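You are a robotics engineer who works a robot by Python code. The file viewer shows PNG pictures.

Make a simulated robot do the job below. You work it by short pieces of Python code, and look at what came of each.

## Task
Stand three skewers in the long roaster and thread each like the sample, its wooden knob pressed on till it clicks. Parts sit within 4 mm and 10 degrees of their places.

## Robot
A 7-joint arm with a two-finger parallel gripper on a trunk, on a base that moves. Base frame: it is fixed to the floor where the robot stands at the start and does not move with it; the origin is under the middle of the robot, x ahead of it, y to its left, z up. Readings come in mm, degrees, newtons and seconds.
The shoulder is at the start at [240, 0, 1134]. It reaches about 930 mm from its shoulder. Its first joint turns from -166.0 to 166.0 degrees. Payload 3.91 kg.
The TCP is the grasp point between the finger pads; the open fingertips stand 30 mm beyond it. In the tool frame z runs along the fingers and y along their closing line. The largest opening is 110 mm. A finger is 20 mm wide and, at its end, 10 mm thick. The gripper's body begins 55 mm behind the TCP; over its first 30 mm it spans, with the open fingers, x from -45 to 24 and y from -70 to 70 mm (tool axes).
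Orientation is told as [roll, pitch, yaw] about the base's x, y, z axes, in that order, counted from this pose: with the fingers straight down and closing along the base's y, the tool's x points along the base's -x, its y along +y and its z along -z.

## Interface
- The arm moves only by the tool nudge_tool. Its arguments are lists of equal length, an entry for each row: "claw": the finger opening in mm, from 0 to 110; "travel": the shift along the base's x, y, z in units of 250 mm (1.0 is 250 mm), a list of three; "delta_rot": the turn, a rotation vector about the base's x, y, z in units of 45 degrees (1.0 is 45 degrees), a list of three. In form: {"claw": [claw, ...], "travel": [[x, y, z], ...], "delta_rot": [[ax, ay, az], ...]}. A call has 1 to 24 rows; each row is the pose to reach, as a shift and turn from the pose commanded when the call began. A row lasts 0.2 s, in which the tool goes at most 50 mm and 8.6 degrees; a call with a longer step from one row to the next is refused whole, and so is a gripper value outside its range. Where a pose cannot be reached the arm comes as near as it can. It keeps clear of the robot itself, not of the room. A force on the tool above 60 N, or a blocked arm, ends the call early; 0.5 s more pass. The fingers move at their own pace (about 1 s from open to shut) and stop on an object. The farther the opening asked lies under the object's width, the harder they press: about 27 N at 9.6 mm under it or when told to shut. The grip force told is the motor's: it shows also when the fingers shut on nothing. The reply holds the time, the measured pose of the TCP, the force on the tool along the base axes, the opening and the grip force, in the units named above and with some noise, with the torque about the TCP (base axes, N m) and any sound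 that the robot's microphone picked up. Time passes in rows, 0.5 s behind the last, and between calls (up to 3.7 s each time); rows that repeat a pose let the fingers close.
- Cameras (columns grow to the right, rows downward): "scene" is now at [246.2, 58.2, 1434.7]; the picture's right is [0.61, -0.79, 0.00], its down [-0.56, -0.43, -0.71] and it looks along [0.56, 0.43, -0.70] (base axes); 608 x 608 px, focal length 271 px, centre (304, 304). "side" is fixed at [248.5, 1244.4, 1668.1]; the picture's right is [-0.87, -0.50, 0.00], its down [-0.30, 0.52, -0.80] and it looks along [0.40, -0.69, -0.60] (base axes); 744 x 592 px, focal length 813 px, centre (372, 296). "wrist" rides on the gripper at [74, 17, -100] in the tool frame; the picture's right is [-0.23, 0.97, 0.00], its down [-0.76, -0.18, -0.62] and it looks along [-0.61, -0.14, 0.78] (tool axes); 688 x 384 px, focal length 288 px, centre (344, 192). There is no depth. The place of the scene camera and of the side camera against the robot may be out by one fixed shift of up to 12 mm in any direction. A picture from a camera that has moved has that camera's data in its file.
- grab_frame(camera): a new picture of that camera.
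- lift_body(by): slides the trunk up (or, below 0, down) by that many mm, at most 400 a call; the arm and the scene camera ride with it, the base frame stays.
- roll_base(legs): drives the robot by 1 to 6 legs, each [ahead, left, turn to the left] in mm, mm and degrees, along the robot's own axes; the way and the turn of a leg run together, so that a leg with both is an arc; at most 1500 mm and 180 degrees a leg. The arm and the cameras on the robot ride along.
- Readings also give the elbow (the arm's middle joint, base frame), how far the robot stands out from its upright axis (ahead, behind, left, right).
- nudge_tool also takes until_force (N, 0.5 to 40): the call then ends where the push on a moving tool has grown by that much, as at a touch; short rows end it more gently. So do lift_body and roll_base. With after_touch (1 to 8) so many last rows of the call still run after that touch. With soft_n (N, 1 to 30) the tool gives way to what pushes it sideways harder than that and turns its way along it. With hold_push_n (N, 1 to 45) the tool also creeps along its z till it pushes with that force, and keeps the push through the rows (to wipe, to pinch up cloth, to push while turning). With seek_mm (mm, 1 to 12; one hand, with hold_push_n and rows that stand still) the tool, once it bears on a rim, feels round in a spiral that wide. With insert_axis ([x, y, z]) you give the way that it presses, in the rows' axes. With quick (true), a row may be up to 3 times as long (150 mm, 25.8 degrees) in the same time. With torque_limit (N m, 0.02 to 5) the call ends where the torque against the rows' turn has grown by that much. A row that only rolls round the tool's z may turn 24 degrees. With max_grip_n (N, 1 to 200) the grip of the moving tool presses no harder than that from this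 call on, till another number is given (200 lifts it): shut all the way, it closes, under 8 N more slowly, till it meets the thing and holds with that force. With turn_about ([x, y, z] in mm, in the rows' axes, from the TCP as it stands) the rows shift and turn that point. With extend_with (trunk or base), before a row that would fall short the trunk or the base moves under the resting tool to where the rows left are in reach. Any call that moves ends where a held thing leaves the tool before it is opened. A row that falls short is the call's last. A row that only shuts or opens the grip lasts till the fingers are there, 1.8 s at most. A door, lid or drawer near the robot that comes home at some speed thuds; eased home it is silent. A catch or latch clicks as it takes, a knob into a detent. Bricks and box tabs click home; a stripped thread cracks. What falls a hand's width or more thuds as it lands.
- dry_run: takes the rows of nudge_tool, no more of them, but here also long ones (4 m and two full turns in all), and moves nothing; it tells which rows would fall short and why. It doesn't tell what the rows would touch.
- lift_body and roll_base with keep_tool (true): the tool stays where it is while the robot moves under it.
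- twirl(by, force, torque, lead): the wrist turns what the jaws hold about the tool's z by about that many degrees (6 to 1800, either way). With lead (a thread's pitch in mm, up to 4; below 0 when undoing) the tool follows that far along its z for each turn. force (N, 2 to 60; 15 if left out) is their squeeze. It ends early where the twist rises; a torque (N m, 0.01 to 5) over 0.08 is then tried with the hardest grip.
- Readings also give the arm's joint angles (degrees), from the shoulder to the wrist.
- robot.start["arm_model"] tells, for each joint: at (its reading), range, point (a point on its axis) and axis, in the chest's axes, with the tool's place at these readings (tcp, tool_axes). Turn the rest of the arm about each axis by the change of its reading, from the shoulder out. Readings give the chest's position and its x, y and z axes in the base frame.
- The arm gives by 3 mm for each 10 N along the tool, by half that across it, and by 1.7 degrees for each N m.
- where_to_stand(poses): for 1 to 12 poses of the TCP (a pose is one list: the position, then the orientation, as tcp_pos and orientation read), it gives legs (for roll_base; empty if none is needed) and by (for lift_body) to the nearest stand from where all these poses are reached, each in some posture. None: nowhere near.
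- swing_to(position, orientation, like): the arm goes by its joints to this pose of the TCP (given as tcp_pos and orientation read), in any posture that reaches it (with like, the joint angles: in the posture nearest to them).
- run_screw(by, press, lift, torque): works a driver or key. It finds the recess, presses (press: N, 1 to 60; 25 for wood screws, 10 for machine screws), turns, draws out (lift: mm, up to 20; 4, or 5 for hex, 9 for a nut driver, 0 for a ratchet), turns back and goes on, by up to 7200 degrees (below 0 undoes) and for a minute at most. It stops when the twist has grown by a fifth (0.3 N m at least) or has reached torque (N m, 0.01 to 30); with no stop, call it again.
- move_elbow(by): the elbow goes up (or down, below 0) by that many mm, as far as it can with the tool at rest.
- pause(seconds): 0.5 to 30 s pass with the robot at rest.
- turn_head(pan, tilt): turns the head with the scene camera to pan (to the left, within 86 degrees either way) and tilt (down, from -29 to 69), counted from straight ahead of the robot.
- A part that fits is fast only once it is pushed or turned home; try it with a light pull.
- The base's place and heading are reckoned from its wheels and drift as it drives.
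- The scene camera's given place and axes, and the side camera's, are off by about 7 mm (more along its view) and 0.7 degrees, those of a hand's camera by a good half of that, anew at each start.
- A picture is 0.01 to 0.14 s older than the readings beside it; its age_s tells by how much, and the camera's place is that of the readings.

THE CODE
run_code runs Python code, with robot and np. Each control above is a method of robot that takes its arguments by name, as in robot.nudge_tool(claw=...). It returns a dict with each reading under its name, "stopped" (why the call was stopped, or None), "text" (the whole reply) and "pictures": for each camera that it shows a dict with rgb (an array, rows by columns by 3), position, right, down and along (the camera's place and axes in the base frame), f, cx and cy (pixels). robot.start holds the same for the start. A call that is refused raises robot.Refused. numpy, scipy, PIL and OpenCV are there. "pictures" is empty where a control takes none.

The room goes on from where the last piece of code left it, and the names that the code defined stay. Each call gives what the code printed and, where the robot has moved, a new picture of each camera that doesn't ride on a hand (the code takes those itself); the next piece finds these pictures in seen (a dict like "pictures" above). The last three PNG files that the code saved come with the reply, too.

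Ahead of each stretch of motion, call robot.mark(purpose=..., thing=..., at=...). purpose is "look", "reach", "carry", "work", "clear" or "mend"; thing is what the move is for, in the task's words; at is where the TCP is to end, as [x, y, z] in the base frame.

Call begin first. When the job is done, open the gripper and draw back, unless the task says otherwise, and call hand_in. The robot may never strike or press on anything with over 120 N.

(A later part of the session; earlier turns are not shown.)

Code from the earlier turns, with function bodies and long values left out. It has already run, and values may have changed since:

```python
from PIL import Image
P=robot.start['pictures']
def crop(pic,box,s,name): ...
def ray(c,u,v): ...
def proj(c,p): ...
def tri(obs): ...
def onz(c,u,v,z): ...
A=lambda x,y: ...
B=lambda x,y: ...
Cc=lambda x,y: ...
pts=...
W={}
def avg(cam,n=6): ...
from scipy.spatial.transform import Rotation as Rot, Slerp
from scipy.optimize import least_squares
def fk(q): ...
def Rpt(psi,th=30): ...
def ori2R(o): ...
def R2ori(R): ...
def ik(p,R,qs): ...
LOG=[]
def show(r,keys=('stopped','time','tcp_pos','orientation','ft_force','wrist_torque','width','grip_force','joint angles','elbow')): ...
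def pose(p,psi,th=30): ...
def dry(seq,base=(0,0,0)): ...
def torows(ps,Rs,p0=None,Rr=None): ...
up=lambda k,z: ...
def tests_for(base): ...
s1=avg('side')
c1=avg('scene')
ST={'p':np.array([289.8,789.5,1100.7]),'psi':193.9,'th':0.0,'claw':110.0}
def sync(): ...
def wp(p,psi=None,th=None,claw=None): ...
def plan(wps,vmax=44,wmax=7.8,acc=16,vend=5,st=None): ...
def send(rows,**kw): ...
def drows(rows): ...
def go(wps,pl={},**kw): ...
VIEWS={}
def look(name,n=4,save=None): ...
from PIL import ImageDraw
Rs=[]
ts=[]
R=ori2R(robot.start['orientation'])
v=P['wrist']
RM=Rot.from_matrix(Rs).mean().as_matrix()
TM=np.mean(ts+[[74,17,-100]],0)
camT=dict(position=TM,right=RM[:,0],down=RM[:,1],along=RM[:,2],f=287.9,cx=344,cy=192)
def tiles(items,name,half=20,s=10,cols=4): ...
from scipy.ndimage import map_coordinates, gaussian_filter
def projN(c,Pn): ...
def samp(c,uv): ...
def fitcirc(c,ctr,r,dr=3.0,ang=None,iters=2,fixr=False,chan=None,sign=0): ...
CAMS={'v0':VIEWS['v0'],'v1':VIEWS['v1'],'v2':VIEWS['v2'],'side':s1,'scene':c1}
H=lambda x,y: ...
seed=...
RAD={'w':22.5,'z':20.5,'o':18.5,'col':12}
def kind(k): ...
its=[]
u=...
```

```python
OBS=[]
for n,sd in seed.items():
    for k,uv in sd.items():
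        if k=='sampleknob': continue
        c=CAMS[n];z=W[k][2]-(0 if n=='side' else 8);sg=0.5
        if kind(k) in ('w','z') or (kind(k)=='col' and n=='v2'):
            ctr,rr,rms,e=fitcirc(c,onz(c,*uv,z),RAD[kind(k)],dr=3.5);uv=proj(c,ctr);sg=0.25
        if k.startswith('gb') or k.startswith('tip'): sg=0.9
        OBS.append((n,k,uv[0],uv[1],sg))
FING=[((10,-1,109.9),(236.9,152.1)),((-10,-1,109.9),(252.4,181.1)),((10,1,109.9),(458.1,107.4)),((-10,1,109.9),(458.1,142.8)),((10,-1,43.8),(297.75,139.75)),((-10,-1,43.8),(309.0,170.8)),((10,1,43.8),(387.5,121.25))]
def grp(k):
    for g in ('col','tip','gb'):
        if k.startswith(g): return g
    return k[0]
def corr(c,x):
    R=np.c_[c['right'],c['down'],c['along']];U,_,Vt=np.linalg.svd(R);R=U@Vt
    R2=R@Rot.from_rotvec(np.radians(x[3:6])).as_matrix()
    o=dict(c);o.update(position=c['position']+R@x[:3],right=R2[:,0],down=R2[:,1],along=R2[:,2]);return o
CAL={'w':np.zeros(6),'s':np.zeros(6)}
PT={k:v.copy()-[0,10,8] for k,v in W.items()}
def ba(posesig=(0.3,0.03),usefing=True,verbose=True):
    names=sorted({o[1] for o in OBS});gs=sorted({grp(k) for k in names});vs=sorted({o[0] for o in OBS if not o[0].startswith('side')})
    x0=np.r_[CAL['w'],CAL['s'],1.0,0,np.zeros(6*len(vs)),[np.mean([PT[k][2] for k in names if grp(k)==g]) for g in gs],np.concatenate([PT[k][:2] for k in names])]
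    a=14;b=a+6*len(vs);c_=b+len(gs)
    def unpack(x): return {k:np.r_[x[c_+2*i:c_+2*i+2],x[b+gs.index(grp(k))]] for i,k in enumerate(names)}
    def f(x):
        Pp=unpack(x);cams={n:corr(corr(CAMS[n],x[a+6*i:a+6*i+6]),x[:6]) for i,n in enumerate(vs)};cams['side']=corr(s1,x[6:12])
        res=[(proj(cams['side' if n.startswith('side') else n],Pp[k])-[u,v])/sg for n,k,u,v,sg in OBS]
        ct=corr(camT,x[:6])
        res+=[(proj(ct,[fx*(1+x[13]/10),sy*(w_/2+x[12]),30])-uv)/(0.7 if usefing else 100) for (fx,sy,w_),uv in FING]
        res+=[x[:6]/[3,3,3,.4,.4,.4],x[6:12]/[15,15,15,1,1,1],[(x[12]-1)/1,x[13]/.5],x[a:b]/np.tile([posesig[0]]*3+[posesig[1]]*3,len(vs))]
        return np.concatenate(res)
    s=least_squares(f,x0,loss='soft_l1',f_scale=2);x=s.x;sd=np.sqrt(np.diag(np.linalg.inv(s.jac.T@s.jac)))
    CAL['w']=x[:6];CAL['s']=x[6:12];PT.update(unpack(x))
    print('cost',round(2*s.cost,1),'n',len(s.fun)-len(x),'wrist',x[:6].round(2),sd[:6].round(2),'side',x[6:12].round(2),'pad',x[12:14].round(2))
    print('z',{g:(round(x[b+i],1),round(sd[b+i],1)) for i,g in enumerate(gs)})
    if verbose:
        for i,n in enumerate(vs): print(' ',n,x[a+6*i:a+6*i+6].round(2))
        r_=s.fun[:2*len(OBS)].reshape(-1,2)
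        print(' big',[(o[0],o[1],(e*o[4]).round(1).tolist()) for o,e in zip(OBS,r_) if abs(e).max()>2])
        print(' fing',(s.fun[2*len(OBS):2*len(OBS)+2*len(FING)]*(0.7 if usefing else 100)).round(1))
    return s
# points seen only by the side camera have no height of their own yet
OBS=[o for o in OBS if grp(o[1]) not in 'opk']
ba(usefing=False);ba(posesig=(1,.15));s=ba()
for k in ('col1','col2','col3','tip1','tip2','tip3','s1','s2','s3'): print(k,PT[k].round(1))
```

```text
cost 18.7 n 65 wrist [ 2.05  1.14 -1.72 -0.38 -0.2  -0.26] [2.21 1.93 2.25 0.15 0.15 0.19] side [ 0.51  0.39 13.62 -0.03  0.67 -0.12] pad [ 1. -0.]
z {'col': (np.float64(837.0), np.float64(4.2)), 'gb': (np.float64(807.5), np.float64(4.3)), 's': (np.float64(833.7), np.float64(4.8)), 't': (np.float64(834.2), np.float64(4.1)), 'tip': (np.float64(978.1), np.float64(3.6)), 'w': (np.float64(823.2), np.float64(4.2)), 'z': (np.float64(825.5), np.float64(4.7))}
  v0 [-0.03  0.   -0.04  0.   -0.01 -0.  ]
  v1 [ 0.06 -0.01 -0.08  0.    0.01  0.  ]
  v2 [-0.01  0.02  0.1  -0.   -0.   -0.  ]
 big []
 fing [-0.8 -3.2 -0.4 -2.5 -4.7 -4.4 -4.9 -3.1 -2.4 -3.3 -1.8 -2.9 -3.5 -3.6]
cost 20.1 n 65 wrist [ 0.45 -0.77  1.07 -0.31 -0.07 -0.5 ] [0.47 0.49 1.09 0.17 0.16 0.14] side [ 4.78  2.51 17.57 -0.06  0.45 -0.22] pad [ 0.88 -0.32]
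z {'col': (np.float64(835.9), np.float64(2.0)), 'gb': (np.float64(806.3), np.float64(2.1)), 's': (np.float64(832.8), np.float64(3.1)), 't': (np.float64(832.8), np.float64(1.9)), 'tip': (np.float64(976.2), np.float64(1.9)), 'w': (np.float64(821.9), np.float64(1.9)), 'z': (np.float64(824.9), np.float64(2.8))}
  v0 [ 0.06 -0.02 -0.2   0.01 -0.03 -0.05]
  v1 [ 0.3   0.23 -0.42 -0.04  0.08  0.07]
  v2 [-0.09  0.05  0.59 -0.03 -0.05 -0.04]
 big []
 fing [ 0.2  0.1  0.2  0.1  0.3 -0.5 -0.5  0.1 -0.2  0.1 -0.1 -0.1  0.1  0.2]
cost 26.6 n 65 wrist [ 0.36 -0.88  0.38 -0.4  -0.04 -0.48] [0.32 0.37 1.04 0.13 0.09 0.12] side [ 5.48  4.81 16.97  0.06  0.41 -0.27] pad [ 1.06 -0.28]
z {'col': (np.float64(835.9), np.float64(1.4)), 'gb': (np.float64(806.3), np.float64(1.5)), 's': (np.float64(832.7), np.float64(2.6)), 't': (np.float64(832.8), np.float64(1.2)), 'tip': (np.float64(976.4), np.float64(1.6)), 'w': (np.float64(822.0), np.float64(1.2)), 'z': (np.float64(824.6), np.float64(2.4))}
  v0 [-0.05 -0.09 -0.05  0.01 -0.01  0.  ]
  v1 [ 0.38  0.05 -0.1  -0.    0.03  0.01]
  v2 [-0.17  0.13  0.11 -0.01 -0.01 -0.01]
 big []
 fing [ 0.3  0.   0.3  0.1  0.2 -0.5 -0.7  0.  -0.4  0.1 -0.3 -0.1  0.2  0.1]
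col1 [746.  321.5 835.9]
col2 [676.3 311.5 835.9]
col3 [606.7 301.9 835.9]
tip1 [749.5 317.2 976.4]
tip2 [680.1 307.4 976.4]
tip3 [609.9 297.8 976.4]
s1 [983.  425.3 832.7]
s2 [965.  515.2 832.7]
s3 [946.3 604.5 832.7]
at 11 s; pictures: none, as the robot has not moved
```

```python
def toolpose(v):
    Rc=np.c_[v['right'],v['down'],v['along']];U,_,Vt=np.linalg.svd(Rc);R=U@Vt@RM.T
    return v['position']-R@TM,R
def wc(n): return corr(CAMS[n],CAL['w'])
def look(name,n=4,save=None):
    v=avg('wrist',n);v['cmd']=np.r_[ST['p'],ST['psi'],ST['th'],ST['claw']];v['r']=LOG[-1]['r'];VIEWS[name]=v;CAMS[name]=v
    p,R=toolpose(v);v['tp'],v['tR']=p,R
    print(name,'tcp',p.round(1),'minus cmd',(p-ST['p']).round(1),'read minus cam',(np.array(v['r']['tcp_pos'])-p).round(1),'rot err',np.degrees(Rot.from_matrix(R@Rpt(ST['psi'],ST['th']).T).as_rotvec()).round(2))
    ST['p']=p.copy();sync()
    if save: crop(v,(0,0,688,384),2,save)
    return v
look('v2')
def tcp_for(pt,psi,tz,th=30,tx=0): return np.array(pt,float)-Rpt(psi,th)@[tx,0,tz]
g=tcp_for([607.2,301.3,886],55,16)
robot.mark(purpose='reach',thing='skewer',at=g.round().tolist())
r=go([wp(g+[0,0,90],55,30,38),wp(g+[0,0,25],55,30,34)])
show(r);v=look('v3',save='a.png')
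```

```text
v2 tcp [ 602.6  296.  1038.5] minus cmd [ 2.6 -4.  -1.5] read minus cam [-1.   1.7 -0.9] rot err [-0.07  0.03  0.2 ]
stopped: None | time: 13.2 | tcp_pos: [599.7, 296.0, 925.2] | orientation: [-0.1, 30.1, -125.2] | ft_force: [0.0, -0.3, -0.4] | wrist_torque: [0.02, -0.01, -0.01] | width: 34.5 | grip_force: 0.0 | joint angles: [-47.1, 104.2, 102.4, 144.6, 111.6, 94.1, -139.7] | elbow: [460.2, 548.1, 1222.0]
  >> ["joints allow a turn about the tool's z of: [310.0, -40.0]"]
v3 tcp [600.3 295.6 924.3] minus cmd [-2.3  0.8 -0.5] read minus cam [-0.6  0.4  0.9] rot err [ 0.29  0.13 -0.14]
at 13 s; pictures: scene, side, a.png
```

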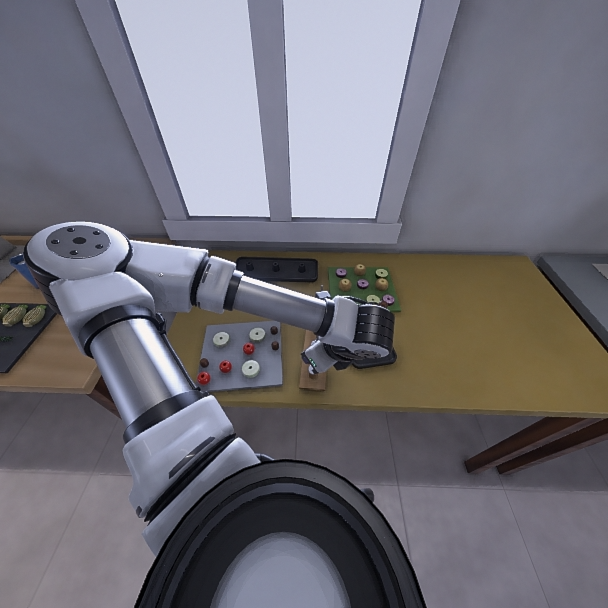

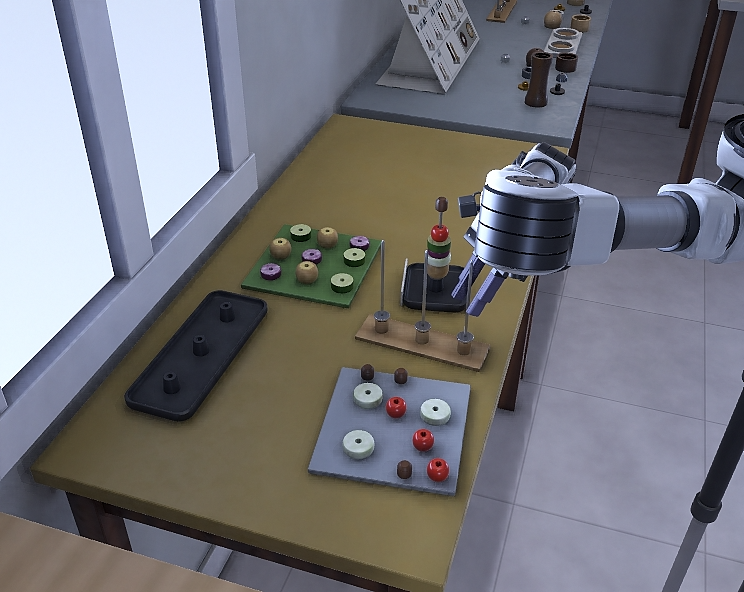

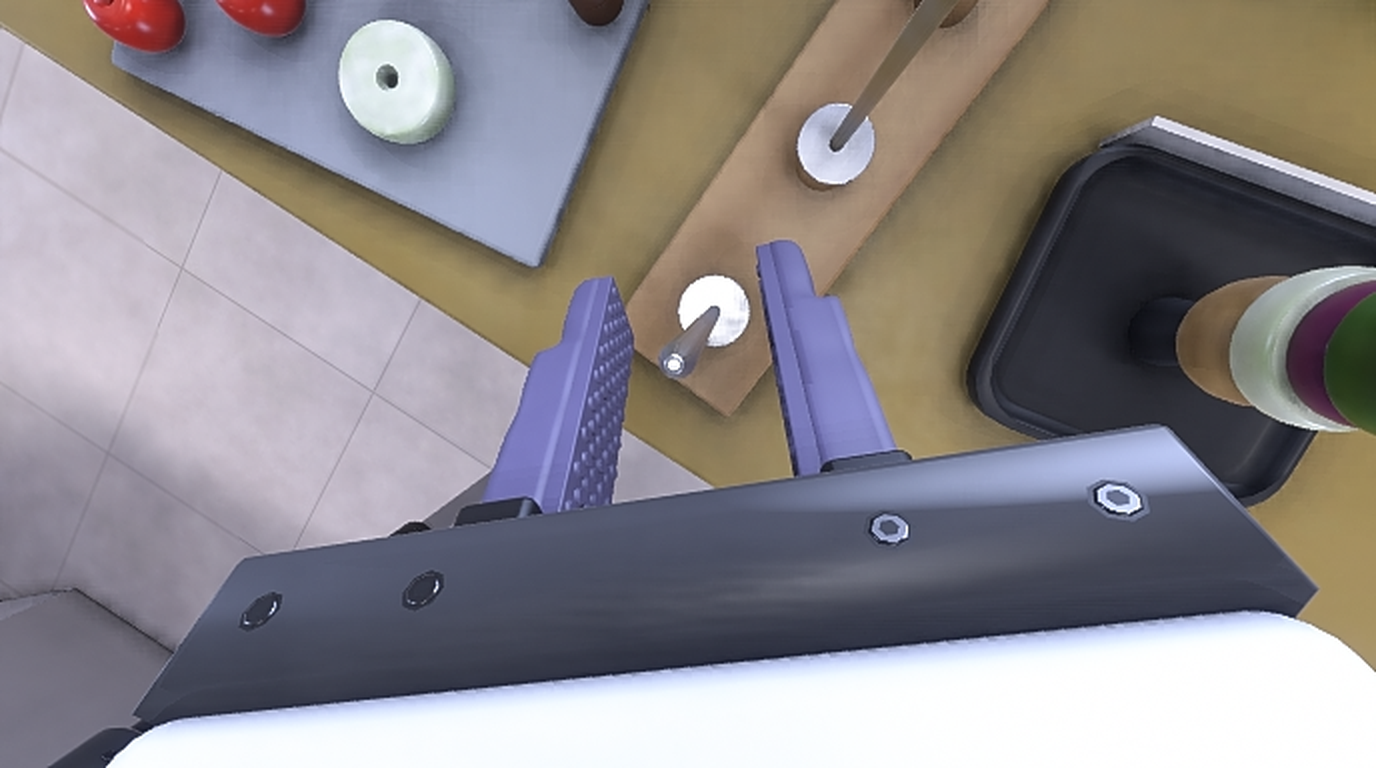

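```python
RAD.update(w=21.3,z=20,o=17.5,col=13.1)
def addcirc(n,k,sg=0.25,dr=3.0,ang=None):
    c=wc(n);ctr,rr,rms,e=fitcirc(c,PT[k],RAD[kind(k)],dr=dr,ang=ang);uv=proj(c,ctr)
    global OBS
    OBS=[o for o in OBS if not(o[0]==n and o[1]==k)]+[(n,k,uv[0],uv[1],sg)]
    print(n,k,'at',ctr.round(1),'d',(ctr-PT[k]).round(1)[:2],'r',round(rr,2),'rms',round(rms,2))
    return (c['rgb'],uv,list(e)+[(*uv,(255,0,0))],n+k)
its=[addcirc('v3',k) for k in ('col3','col2','wB')]
OBS+=[('v3','tip3',*H(674,364),0.7),('v3','gb3',*H(538,267),0.9)]
tiles(its+[(v['rgb'],H(674,364),[H(674,364)])],'a.png',half=36,s=5,cols=4)
ba(posesig=(1,.15));s=ba()
for k in ('col1','col2','col3','tip1','tip2','tip3','s1','s2','s3'): print(k,PT[k].round(1))
```

```text
v3 col3 at [604.8 302.6 835.9] d [-1.9  0.7] r 12.87 rms 0.09
v3 col2 at [674.3 312.2 835.9] d [-1.9  0.7] r 12.87 rms 0.12
v3 wB at [579.5 457.4 822. ] d [-1.8  0.8] r 20.98 rms 0.12
cost 22.7 n 75 wrist [ 0.49 -0.84  1.02 -0.34 -0.09 -0.47] [0.45 0.46 1.09 0.16 0.15 0.14] side [ 3.9   1.62 18.23 -0.1   0.53 -0.2 ] pad [ 0.89 -0.32]
z {'col': (np.float64(836.4), np.float64(1.7)), 'gb': (np.float64(806.5), np.float64(1.8)), 's': (np.float64(833.2), np.float64(2.9)), 't': (np.float64(833.3), np.float64(1.6)), 'tip': (np.float64(976.5), np.float64(1.7)), 'w': (np.float64(822.4), np.float64(1.6)), 'z': (np.float64(825.3), np.float64(2.6))}
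  v0 [ 0.02 -0.05 -0.2   0.02 -0.04 -0.04]
  v1 [ 0.06  0.19 -0.46 -0.03  0.04  0.07]
  v2 [-0.47  0.42  0.8  -0.01 -0.09 -0.04]
  v3 [ 0.55 -0.59 -0.21 -0.01  0.07  0.01]
 big []
 fing [ 0.2  0.1  0.2  0.2  0.3 -0.5 -0.5  0.  -0.2  0.1 -0.1 -0.1  0.1  0.1]
cost 40.2 n 75 wrist [ 0.67 -1.14  0.53 -0.48 -0.16 -0.41] [0.28 0.34 1.02 0.11 0.08 0.11] side [ 2.64  3.   19.53 -0.02  0.61 -0.26] pad [ 1.02 -0.29]
z {'col': (np.float64(837.1), np.float64(1.3)), 'gb': (np.float64(807.4), np.float64(1.3)), 's': (np.float64(833.6), np.float64(2.5)), 't': (np.float64(833.9), np.float64(1.1)), 'tip': (np.float64(977.3), np.float64(1.5)), 'w': (np.float64(823.1), np.float64(1.1)), 'z': (np.float64(825.8), np.float64(2.2))}
  v0 [-0.   -0.09  0.    0.01  0.    0.  ]
  v1 [ 0.18  0.07 -0.1  -0.    0.01  0.01]
  v2 [-0.78  0.39  0.23 -0.02 -0.03 -0.01]
  v3 [ 0.53 -0.29 -0.17  0.01  0.02  0.01]
 big []
 fing [ 0.3  0.2  0.3  0.2  0.2 -0.6 -0.6 -0.1 -0.4  0.2 -0.2 -0.1  0.1  0.1]
col1 [744.1 321.5 837.1]
col2 [674.6 311.8 837.1]
col3 [605.4 302.3 837.1]
tip1 [747.8 317.6 977.3]
tip2 [678.9 307.5 977.3]
tip3 [609.1 297.6 977.3]
s1 [980.5 424.8 833.6]
s2 [962.9 514.4 833.6]
s3 [944.5 603.3 833.6]
at 13 s; pictures: a.png
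```

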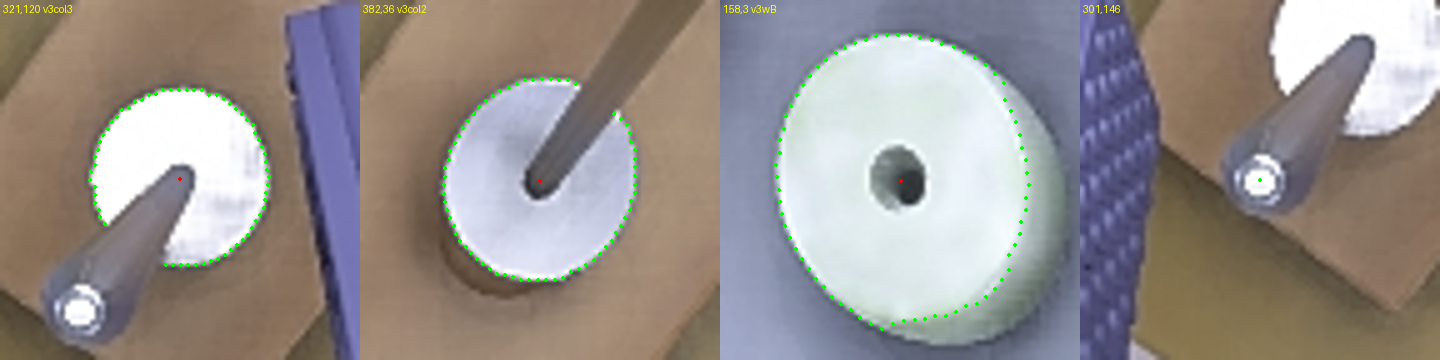

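```python
def camat(pose,rgb=None):
    R=Rpt(pose[3],pose[4]);Rc=R@RM
    return dict(position=np.array(pose[:3])+R@TM,right=Rc[:,0],down=Rc[:,1],along=Rc[:,2],f=287.9,cx=344,cy=192,rgb=rgb,pose=np.array(pose,float))
off=np.array([1.1,-2.8,-1.3])
v3cmd=VIEWS['v3']['cmd'][:3]+(np.array([600,300,1040])-VIEWS['v2']['tp'])
POSE={'v0':np.r_[289.6,788.7,1100.7,193.9,0],'v1':np.r_[np.array([560,530,1065])+off,110,18],'v2':np.r_[np.array([600,300,1040])+off,55,30],'v3':np.r_[v3cmd+off,55,30]}
for n,p in POSE.items(): CAMS[n]=camat(p,VIEWS[n]['rgb'])
ST['p']=POSE['v3'][:3].copy();sync();print(ST)
ba(posesig=(1,.15));ba(posesig=(.3,.03));s=ba(posesig=(.6,.1))
for k in ('col1','col2','col3','tip1','tip2','tip3','s1','s2','s3'): print(k,PT[k].round(1))
print(onz(wc('v3'),*[o for o in OBS if o[:2]==('v3','col3')][0][2:4],PT['col3'][2]),onz(wc('v3'),*H(674,364),PT['tip3'][2]))
```

```text
{'p': array([601.11018715, 295.99466122, 925.07119652]), 'psi': 55.0, 'th': 30.0, 'claw': 34.0}
cost 24.9 n 75 wrist [ 0.48 -0.91  1.07 -0.36 -0.09 -0.47] [0.45 0.46 1.09 0.16 0.15 0.14] side [ 4.3   3.1  19.89 -0.03  0.51 -0.15] pad [ 0.88 -0.32]
z {'col': (np.float64(836.7), np.float64(1.7)), 'gb': (np.float64(806.7), np.float64(1.8)), 's': (np.float64(833.6), np.float64(2.9)), 't': (np.float64(833.5), np.float64(1.6)), 'tip': (np.float64(976.7), np.float64(1.7)), 'w': (np.float64(822.6), np.float64(1.5)), 'z': (np.float64(825.6), np.float64(2.6))}
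  v0 [ 0.04  0.04 -0.16  0.   -0.03 -0.07]
  v1 [-0.27  0.31 -0.78 -0.05 -0.    0.09]
  v2 [ 0.32 -0.15  0.84 -0.03  0.06 -0.14]
  v3 [-0.07 -0.24  0.05  0.03 -0.06  0.13]
 big []
 fing [ 0.2  0.1  0.2  0.2  0.3 -0.5 -0.5  0.  -0.2  0.1 -0.1 -0.1  0.1  0.1]
cost 37.9 n 75 wrist [ 0.4  -1.13  0.89 -0.45 -0.07 -0.4 ] [0.28 0.33 1.01 0.11 0.08 0.1 ] side [ 3.31  3.69 19.6  -0.02  0.55 -0.15] pad [ 0.92 -0.3 ]
z {'col': (np.float64(836.1), np.float64(1.3)), 'gb': (np.float64(806.5), np.float64(1.3)), 's': (np.float64(833.7), np.float64(2.5)), 't': (np.float64(833.4), np.float64(1.1)), 'tip': (np.float64(976.3), np.float64(1.4)), 'w': (np.float64(822.2), np.float64(1.0)), 'z': (np.float64(824.0), np.float64(2.2))}
  v0 [-0.    0.01 -0.03 -0.   -0.   -0.01]
  v1 [-0.12 -0.   -0.11  0.   -0.01  0.01]
  v2 [ 0.23  0.05  0.23 -0.01  0.02 -0.02]
  v3 [-0.11 -0.15 -0.11  0.01 -0.01  0.02]
 big []
 fing [ 0.2  0.3  0.3  0.3  0.3 -0.6 -0.5 -0.  -0.3  0.2 -0.1 -0.   0.1  0.1]
cost 28.9 n 75 wrist [ 0.46 -1.02  1.03 -0.41 -0.09 -0.44] [0.38 0.4  1.07 0.14 0.12 0.13] side [ 4.110e+00  3.870e+00  2.004e+01 -1.000e-02  5.100e-01 -1.700e-01] pad [ 0.88 -0.32]
z {'col': (np.float64(836.5), np.float64(1.5)), 'gb': (np.float64(806.6), np.float64(1.5)), 's': (np.float64(833.4), np.float64(2.7)), 't': (np.float64(833.4), np.float64(1.4)), 'tip': (np.float64(976.5), np.float64(1.6)), 'w': (np.float64(822.4), np.float64(1.3)), 'z': (np.float64(825.0), np.float64(2.4))}
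  v0 [ 0.01  0.01 -0.07  0.   -0.02 -0.04]
  v1 [-0.19  0.14 -0.4  -0.03 -0.01  0.05]
  v2 [ 0.24 -0.08  0.51 -0.03  0.06 -0.1 ]
  v3 [-0.07 -0.14 -0.06  0.03 -0.05  0.11]
 big []
 fing [ 0.2  0.2  0.2  0.2  0.3 -0.6 -0.5 -0.  -0.2  0.1 -0.1 -0.1  0.1  0.1]
col1 [744.5 322.2 836.5]
col2 [675.2 312.6 836.5]
col3 [605.8 303.  836.5]
tip1 [748.  317.9 976.5]
tip2 [678.8 308.2 976.5]
tip3 [608.8 298.8 976.5]
s1 [981.  425.2 833.4]
s2 [963.4 514.8 833.4]
s3 [945.  603.7 833.4]
[605.75218715 302.65910971 836.45592359] [608.76765688 298.55529285 976.51969352]
at 13 s; pictures: none, as the robot has not moved
```

```python
def cur(): return np.r_[ST['p'],ST['psi'],ST['th'],ST['claw']]
def look(name,n=3,save=None):
    v=avg('wrist',n);v['r']=LOG[-1]['r'];VIEWS[name]=v
    p,R=toolpose(v);c=camat(cur()[:5],v['rgb']);c['w']=v['r']['width'];CAMS[name]=c;Rc=Rpt(ST['psi'],ST['th'])
    print(name,'cmd',cur().round(1),'cam-cmd',(p-ST['p']).round(1),'read-cmd',(np.array(v['r']['tcp_pos'])-ST['p']).round(1),'rot',np.degrees(Rot.from_matrix(R@Rc.T).as_rotvec()).round(2),np.degrees(Rot.from_matrix(ori2R(v['r']['orientation'])@Rc.T).as_rotvec()).round(2))
    if save: crop(v,(0,0,688,384),2,save)
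    return c
def show(r,keys=('stopped','time','tcp_pos','ft_force','wrist_torque','width','grip_force','joint angles')):
    print(' | '.join(f'{k}: {r.get(k)}' for k in keys))
    extra=[l for l in r['text'].split('\n') if l.split(':')[0] not in robot.start.keys() and not l.startswith('joints allow')]
    if extra: print('  >>',extra)
def withclaw(rows,c):
    e=rows[-1].copy();e[5]=c;return np.vstack([rows,e])
g=tcp_for([605.0,302.5,886],55,16)
robot.mark(purpose='reach',thing='skewer',at=g.round().tolist())
rows=withclaw(plan([wp(g,55,30,20)]),0)
r=send(rows);show(r)
v=look('g1',save='a.png')
sd=avg('side');crop(sd,(400,240,520,380),7,'b.png')
```

```text
stopped: None | time: 14.7 | tcp_pos: [598.7, 296.2, 901.5] | ft_force: [0.4, 0.5, -0.4] | wrist_torque: [0.01, -0.03, -0.01] | width: 4.1 | grip_force: 27.3 | joint angles: [-45.8, 102.2, 107.0, 144.1, 115.9, 93.6, -141.5]
g1 cmd [600.4 295.9 899.9  55.   30.    0. ] cam-cmd [-0.7 -1.4  0.4] read-cmd [-1.7  0.3  1.6] rot [ 0.19  0.04 -0.09] [ 0.21 -0.04  0.05]
at 15 s; pictures: scene, side, a.png, b.png
```

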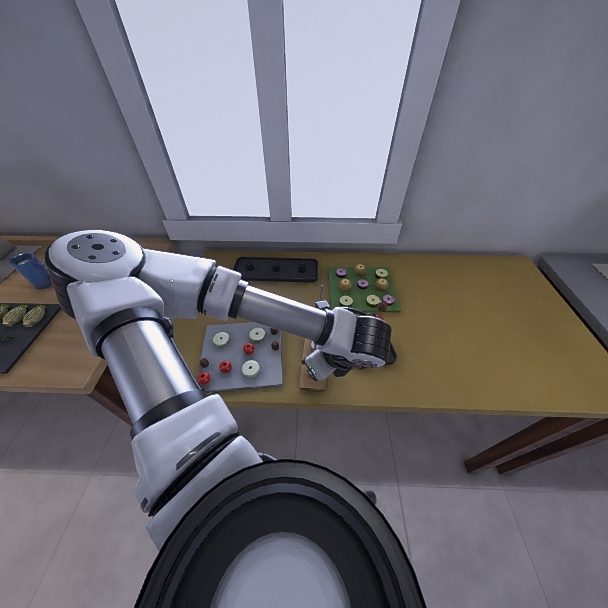

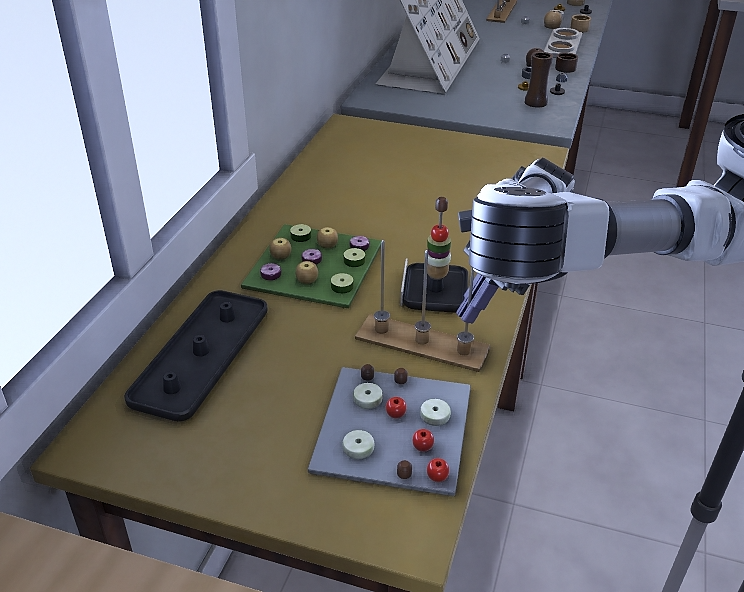

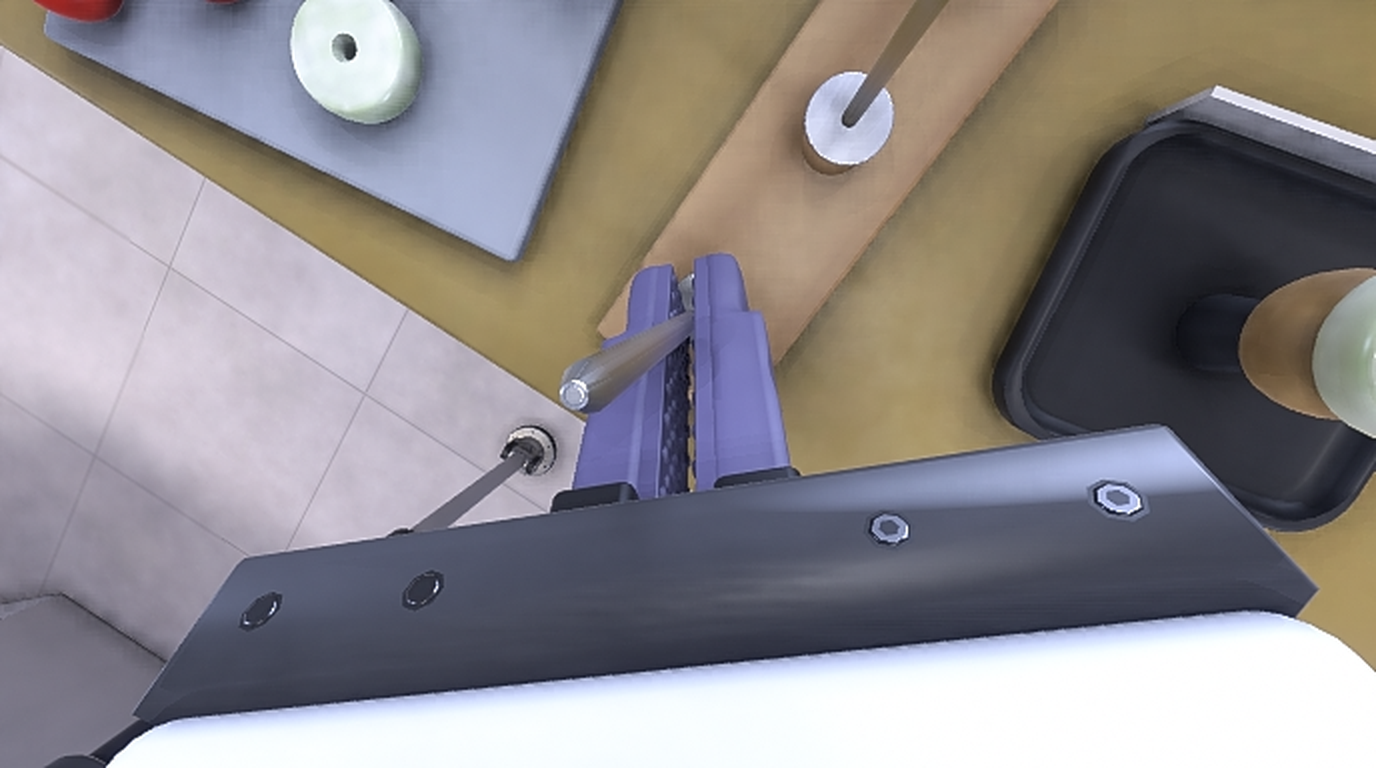

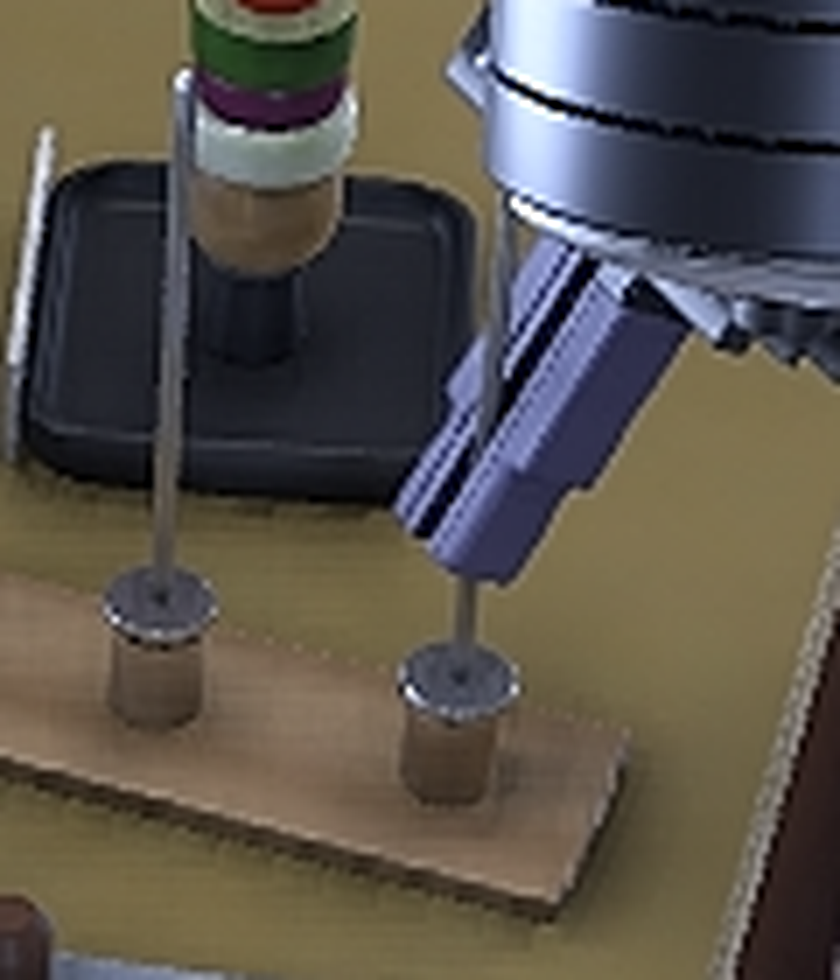

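```python
c=wc('g1');print('tip',onz(c,*H(574,395),976.5).round(1))
its=[addcirc('g1',k) for k in ('col2','wB')]
GR={'pose':cur()[:5].copy()}
R=Rpt(55);GR['col']=R.T@(np.array([605.2,302.9,836.5])-ST['p']);GR['tip']=R.T@(onz(c,*H(574,395),976.5)-ST['p']);print(GR)
p0=ST['p'].copy()
tgt=tcp_for(np.r_[PT['s3'][:2],886+55],20,16)-35*np.array([np.cos(np.radians(20)),np.sin(np.radians(20)),0])
robot.mark(purpose='carry',thing='skewer',at=tgt.round().tolist())
rows=plan([wp(p0+[0,0,25]),wp(p0+[0,0,55]),wp(p0+[25,45,85],52),wp([760,490,985],35),wp(tgt,20)],acc=9)
print(len(rows),drows(rows))
r=send(rows);show(r)
v=look('a3',save='a.png')
sd=avg('side');crop(sd,(110,220,290,430),5,'b.png')
```

```text
tip [605.1 302.5 976.5]
g1 col2 at [675.7 313.  836.5] d [0.5 0.4] r 12.77 rms 0.1
g1 wB at [581.6 456.6 822.4] d [ 0.8 -0.5] r 20.71 rms 0.15
{'pose': array([600.41138851, 295.94678365, 899.85640646,  55.        ,
        30.        ]), 'col': array([-24.36689106,  -0.06560017,  59.08944554]), 'tip': array([ 45.3026404 ,   0.10438529, -62.3449071 ])}
16 every row is in reach
stopped: None | time: 18.5 | tcp_pos: [903.7, 590.8, 958.0] | ft_force: [1.3, 0.4, -0.9] | wrist_torque: [0.01, 0.01, 0.02] | width: 4.1 | grip_force: 26.9 | joint angles: [-50.7, 94.1, 96.0, 72.1, 99.6, 59.4, -31.8]
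a3 cmd [904.6 589.  954.9  20.   30.    0. ] cam-cmd [-0.2  0.2  3. ] read-cmd [-0.9  1.8  3.1] rot [ 0.05  0.17 -0.08] [0.01 0.22 0.15]
at 18 s; pictures: scene, side, a.png, b.png
```

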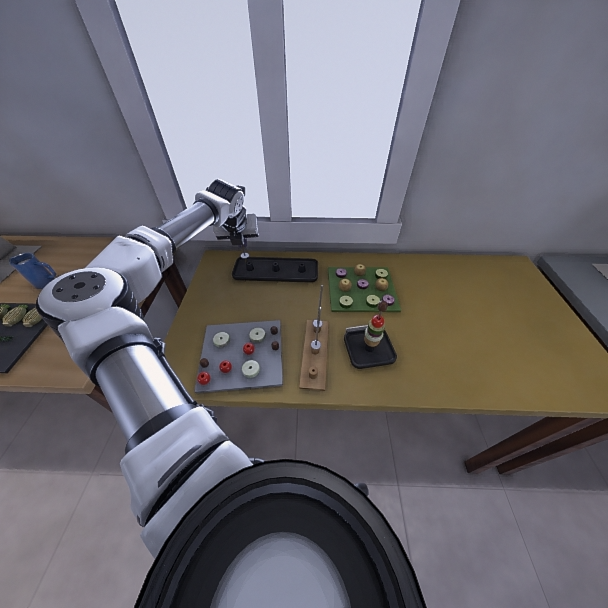

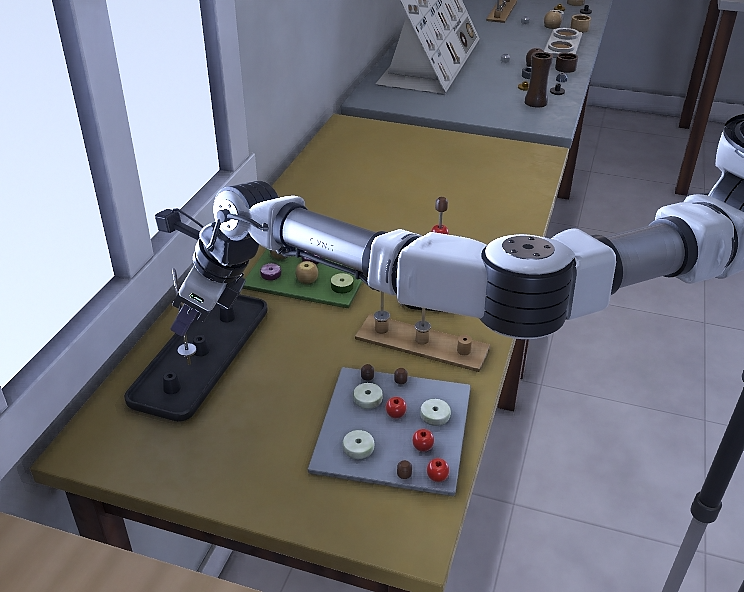

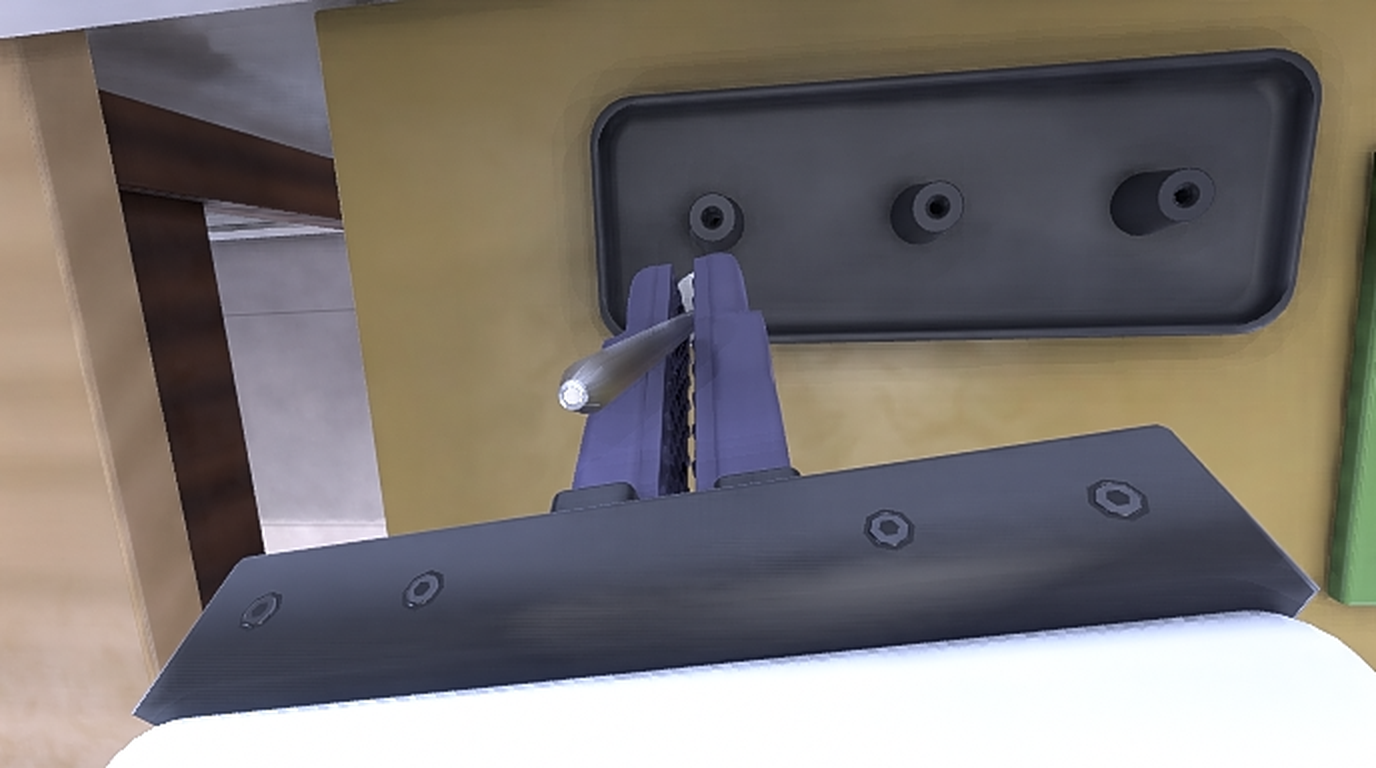

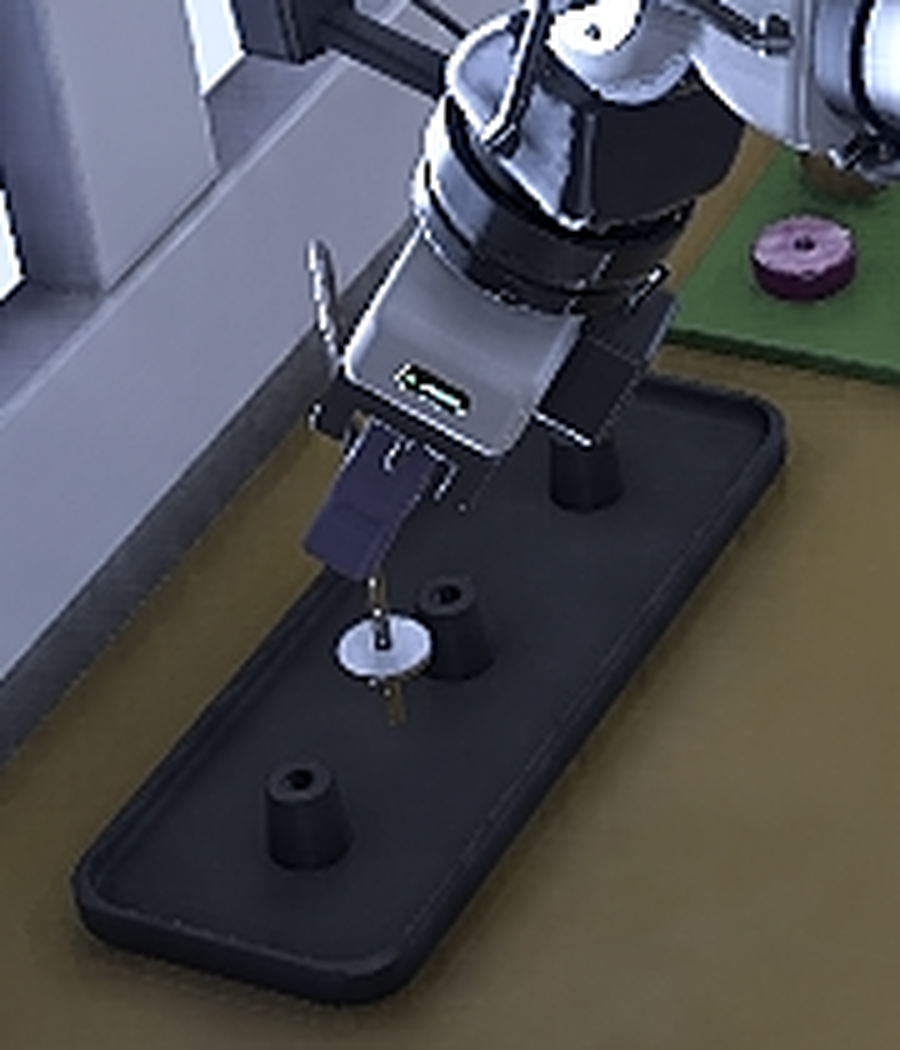

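```python
KF={'var':0.3,'last':np.array([600.4,295.9,899.9])}
def look(name,n=3,save=None,quiet=False):
    v=avg('wrist',n);v['r']=LOG[-1]['r'];VIEWS[name]=v
    p,R=toolpose(v);Rc=Rpt(ST['psi'],ST['th']);m=(p+np.array(v['r']['tcp_pos']))/2-ST['p']
    var=KF['var']+(0.3+0.006*np.linalg.norm(ST['p']-KF['last']))**2;k=var/(var+0.36)
    if KF.get('t')!=v['r']['time']:
        ST['p']=ST['p']+k*m;KF.update(var=(1-k)*var,last=ST['p'].copy(),t=v['r']['time']);sync()
    e1=Rot.from_matrix(R@Rc.T).as_rotvec();e2=Rot.from_matrix(ori2R(v['r']['orientation'])@Rc.T).as_rotvec()
    Rt=Rot.from_rotvec((e1+e2)*0.35).as_matrix()@Rc;Rk=Rt@RM
    c=dict(position=ST['p']+Rt@TM,right=Rk[:,0],down=Rk[:,1],along=Rk[:,2],f=287.9,cx=344,cy=192,rgb=v['rgb'],tp=ST['p'].copy(),tR=Rt,w=v['r']['width']);CAMS[name]=c
    if not quiet: print(name,'pose',cur().round(1),'meas-cmd',m.round(1),'rot',np.degrees((e1+e2)/2).round(2))
    if save: crop(v,(0,0,688,384),2,save)
    return c
look('a3')
RAD['s']=9.3
CAMS['side']=s1
its=[]
OBS=[o for o in OBS if not(o[0]=='side' and o[1] in('s1','s2','s3'))]
for k,uv,su in (('s1',H(1186,194),(110+695/6,270+213/6)),('s2',H(938,206),(110+534/6,270+413/6)),('s3',H(712,217),(110+360/6,270+635/6))):
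    c=wc('a3');p=onz(c,*uv,833.4)
    for rr,dr in ((9.3,2),(4.6,1.0)):
        ctr,r_,rms,e=fitcirc(c,p,rr,dr=dr);print(k,ctr.round(1),round(r_,2),round(rms,2),proj(c,ctr).round(1))
        if rr>9: u=proj(c,ctr);e0=list(e)
    OBS+=[('a3',k,*u,0.3),('side',k,*su,0.4)]
    its.append((c['rgb']*2,u,e0+list(e),k))
its+=[(s1['rgb']*2,o[2:4],[o[2:4]],o[1]) for o in OBS if o[0]=='side' and o[1] in('s1','s2','s3')]
tiles(its,'a.png',half=22,s=10,cols=3)
s=ba(posesig=(.6,.1))
for k in ('col1','col2','col3','tip1','tip2','tip3','s1','s2','s3'): print(k,PT[k].round(1))
sc=corr(s1,CAL['s']);c=CAMS['a3'];Rt=c['tR']
colw=c['tp']+Rt@GR['col'];tipw=c['tp']+Rt@GR['tip'];ax=(colw-tipw)/np.linalg.norm(colw-tipw);print(colw,ax)
tiles([(sd['rgb'],proj(sc,colw),[proj(sc,colw+ax*d) for d in (0,20,25,30)]),(sd['rgb'],proj(sc,tipw),[proj(sc,tipw)])],'b.png',half=25,s=12,cols=2)
```

```text
a3 pose [904.1 590.  957.8  20.   30.    0. ] meas-cmd [-0.6  1.   3.1] rot [0.03 0.19 0.04]
s1 [981.2 425.9 833.4] 9.48 0.18 [592.9  97.9]
s1 [981.6 425.5 833.4] 4.43 0.15 [593.6  97.5]
s2 [964.4 514.2 833.4] 9.31 0.1 [468.7 103.6]
s2 [964.5 514.1 833.4] 4.73 0.06 [468.8 103.4]
s3 [947.5 602.1 833.4] 9.33 0.11 [356.2 108.9]
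s3 [947.6 602.1 833.4] 4.72 0.08 [356.1 108.9]
cost 31.5 n 85 wrist [ 0.51 -0.88  1.14 -0.35 -0.1  -0.49] [0.34 0.37 1.05 0.13 0.1  0.11] side [ 5.00e+00  4.77e+00  2.02e+01  2.00e-02  4.70e-01 -1.60e-01] pad [ 0.86 -0.33]
z {'col': (np.float64(836.3), np.float64(1.4)), 'gb': (np.float64(806.4), np.float64(1.4)), 's': (np.float64(832.3), np.float64(1.5)), 't': (np.float64(833.2), np.float64(1.3)), 'tip': (np.float64(976.2), np.float64(1.5)), 'w': (np.float64(822.2), np.float64(1.2)), 'z': (np.float64(825.1), np.float64(2.0))}
  a3 [-0.05 -0.08 -0.02  0.01 -0.   -0.01]
  g1 [-0.1   0.51 -0.36 -0.01 -0.06  0.02]
  v0 [ 0.04  0.01 -0.05  0.   -0.   -0.04]
  v1 [-0.1   0.18 -0.34 -0.03 -0.01  0.05]
  v2 [ 0.26 -0.17  0.69 -0.03  0.08 -0.12]
  v3 [-0.08 -0.36  0.14  0.04 -0.02  0.08]
 big []
 fing [ 0.2  0.1  0.2  0.2  0.3 -0.5 -0.5  0.1 -0.2  0.1 -0.1 -0.1  0.1  0.2]
col1 [744.7 322.5 836.3]
col2 [675.3 312.8 836.3]
col3 [606.  303.1 836.3]
tip1 [748.2 318.  976.2]
tip2 [678.9 308.4 976.2]
tip3 [608.9 298.8 976.2]
s1 [981.8 425.4 832.3]
s2 [964.9 514.1 832.3]
s3 [947.8 602.4 832.3]
[911.8458374  592.93910711 894.4194546 ] [-1.99101589e-04  2.46919485e-03 -9.99996932e-01]
at 18 s; pictures: a.png, b.png
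```

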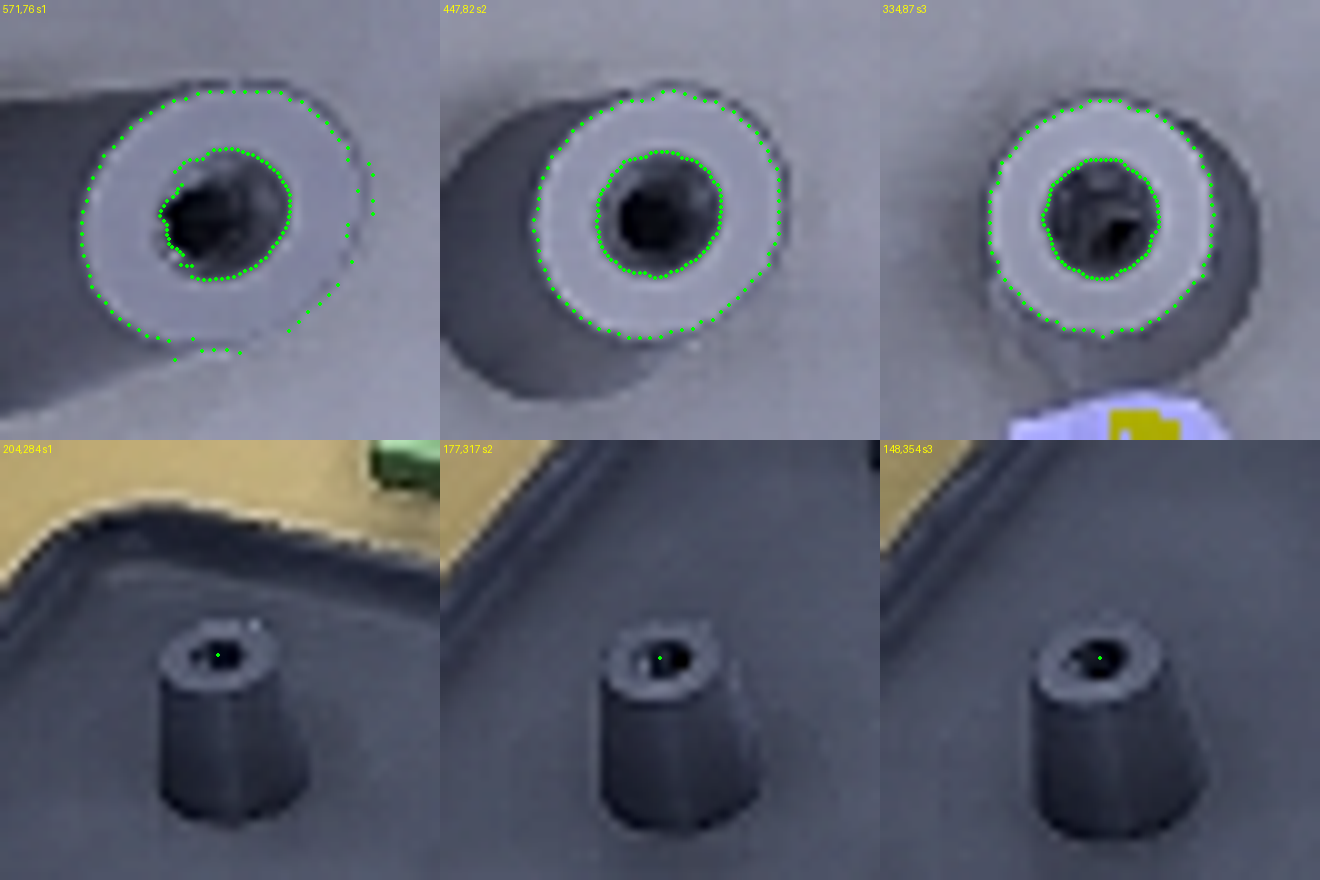

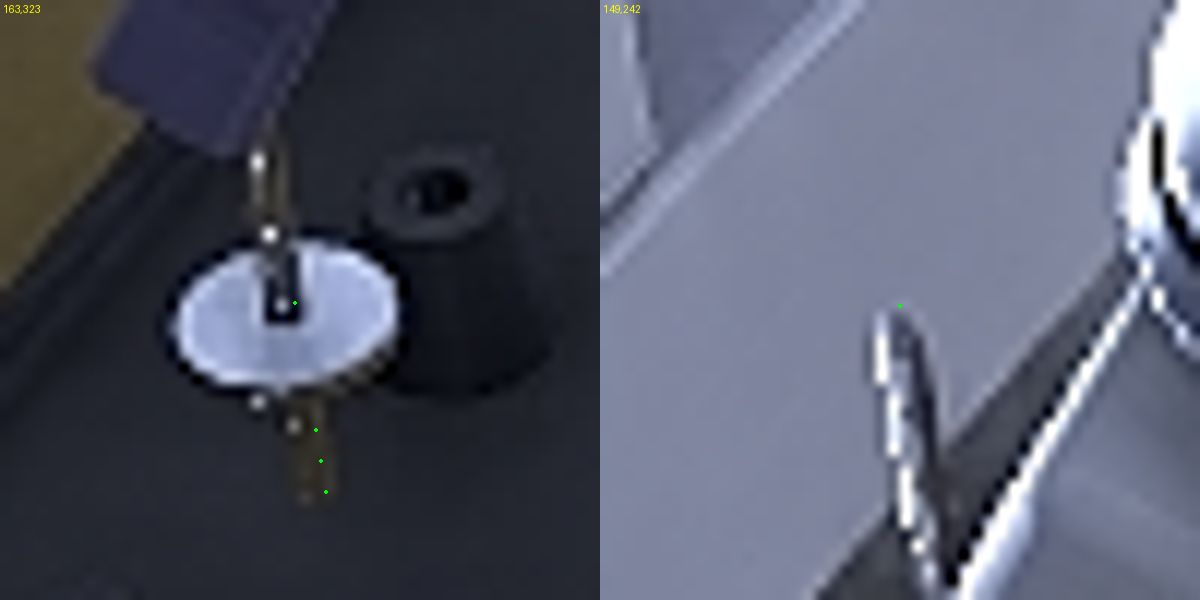

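```python
def rebase(r):
    ST['p']=np.array(r['tcp_pos'],float);sync();KF.update(var=0.8,last=ST['p'].copy())
def line(p,step=5,claw=None):
    p=np.array(p,float);n=max(1,int(np.ceil(np.linalg.norm(p-ST['p'])/step)));c=cur();rows=np.tile(c,(n,1))
    rows[:,:3]=ST['p']+(p-ST['p'])*np.linspace(0,1,n+1)[1:,None]
    if claw is not None: rows[:,5]=claw
    return rows
def touched(r): return bool(r['stopped']) or any(s in r['text'] for s in ('touch','cut short','force:  '))
s3=onz(wc('a3'),356.15,108.9,832.3);print(s3)
R=Rpt(20);seat=np.r_[s3[:2]-[0.4,0.3],836.3]-R@GR['col']
robot.mark(purpose='carry',thing='skewer',at=seat.round().tolist())
r=go([wp(seat+[-4,-1.5,43]),wp(seat+[0,0,33])]);show(r)
r=send(line(seat+[0,0,-1.5],4),until_force=4);print(r['text'])
sd=avg('side');crop(sd,(110,260,230,420),6,'b.png')
```

```text
[947.73218521 602.28848455 832.3       ]
stopped: None | time: 19.6 | tcp_pos: [939.5, 601.8, 932.5] | ft_force: [-0.8, 0.1, 0.5] | wrist_torque: [-0.02, 0.0, 0.01] | width: 4.1 | grip_force: 26.8 | joint angles: [-43.6, 90.8, 96.4, 59.3, 98.6, 57.5, -25.8]
time: 20.9
tcp_pos: [939.2, 600.1, 922.4]
orientation: [-0.1, 29.8, -159.9]
ft_force: [0.1, -0.2, 0.0]
wrist_torque: [-0.02, 0.0, 0.03]
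width: 4.1
grip_force: 27.3
joint angles: [-43.5, 90.2, 96.8, 59.2, 99.1, 56.9, -26.0]
elbow: [488.9, 542.9, 1134.6]
joints allow a turn about the tool's z of: [190.0, -150.0]
trunk travel left (down, up): [-653.0, 29.0]
robot x, y, heading: [29.9, 198.3, 14.0]
stands out: [1013.0, 340.0, 340.0, 340.0]
chest position: [164.5, 230.9, 1137.0]
chest axes: [[0.9705, 0.2412, 0.0], [-0.2412, 0.9705, 0.0], [0.0, 0.0, 1.0]]
head pan, tilt: [0.1, 48.0]
stopped in row 4: the force on the tool changed by as much as was asked; the commanded pose now lies on the row's line, as far along as the tool got
at 21 s; pictures: scene, side, b.png
```

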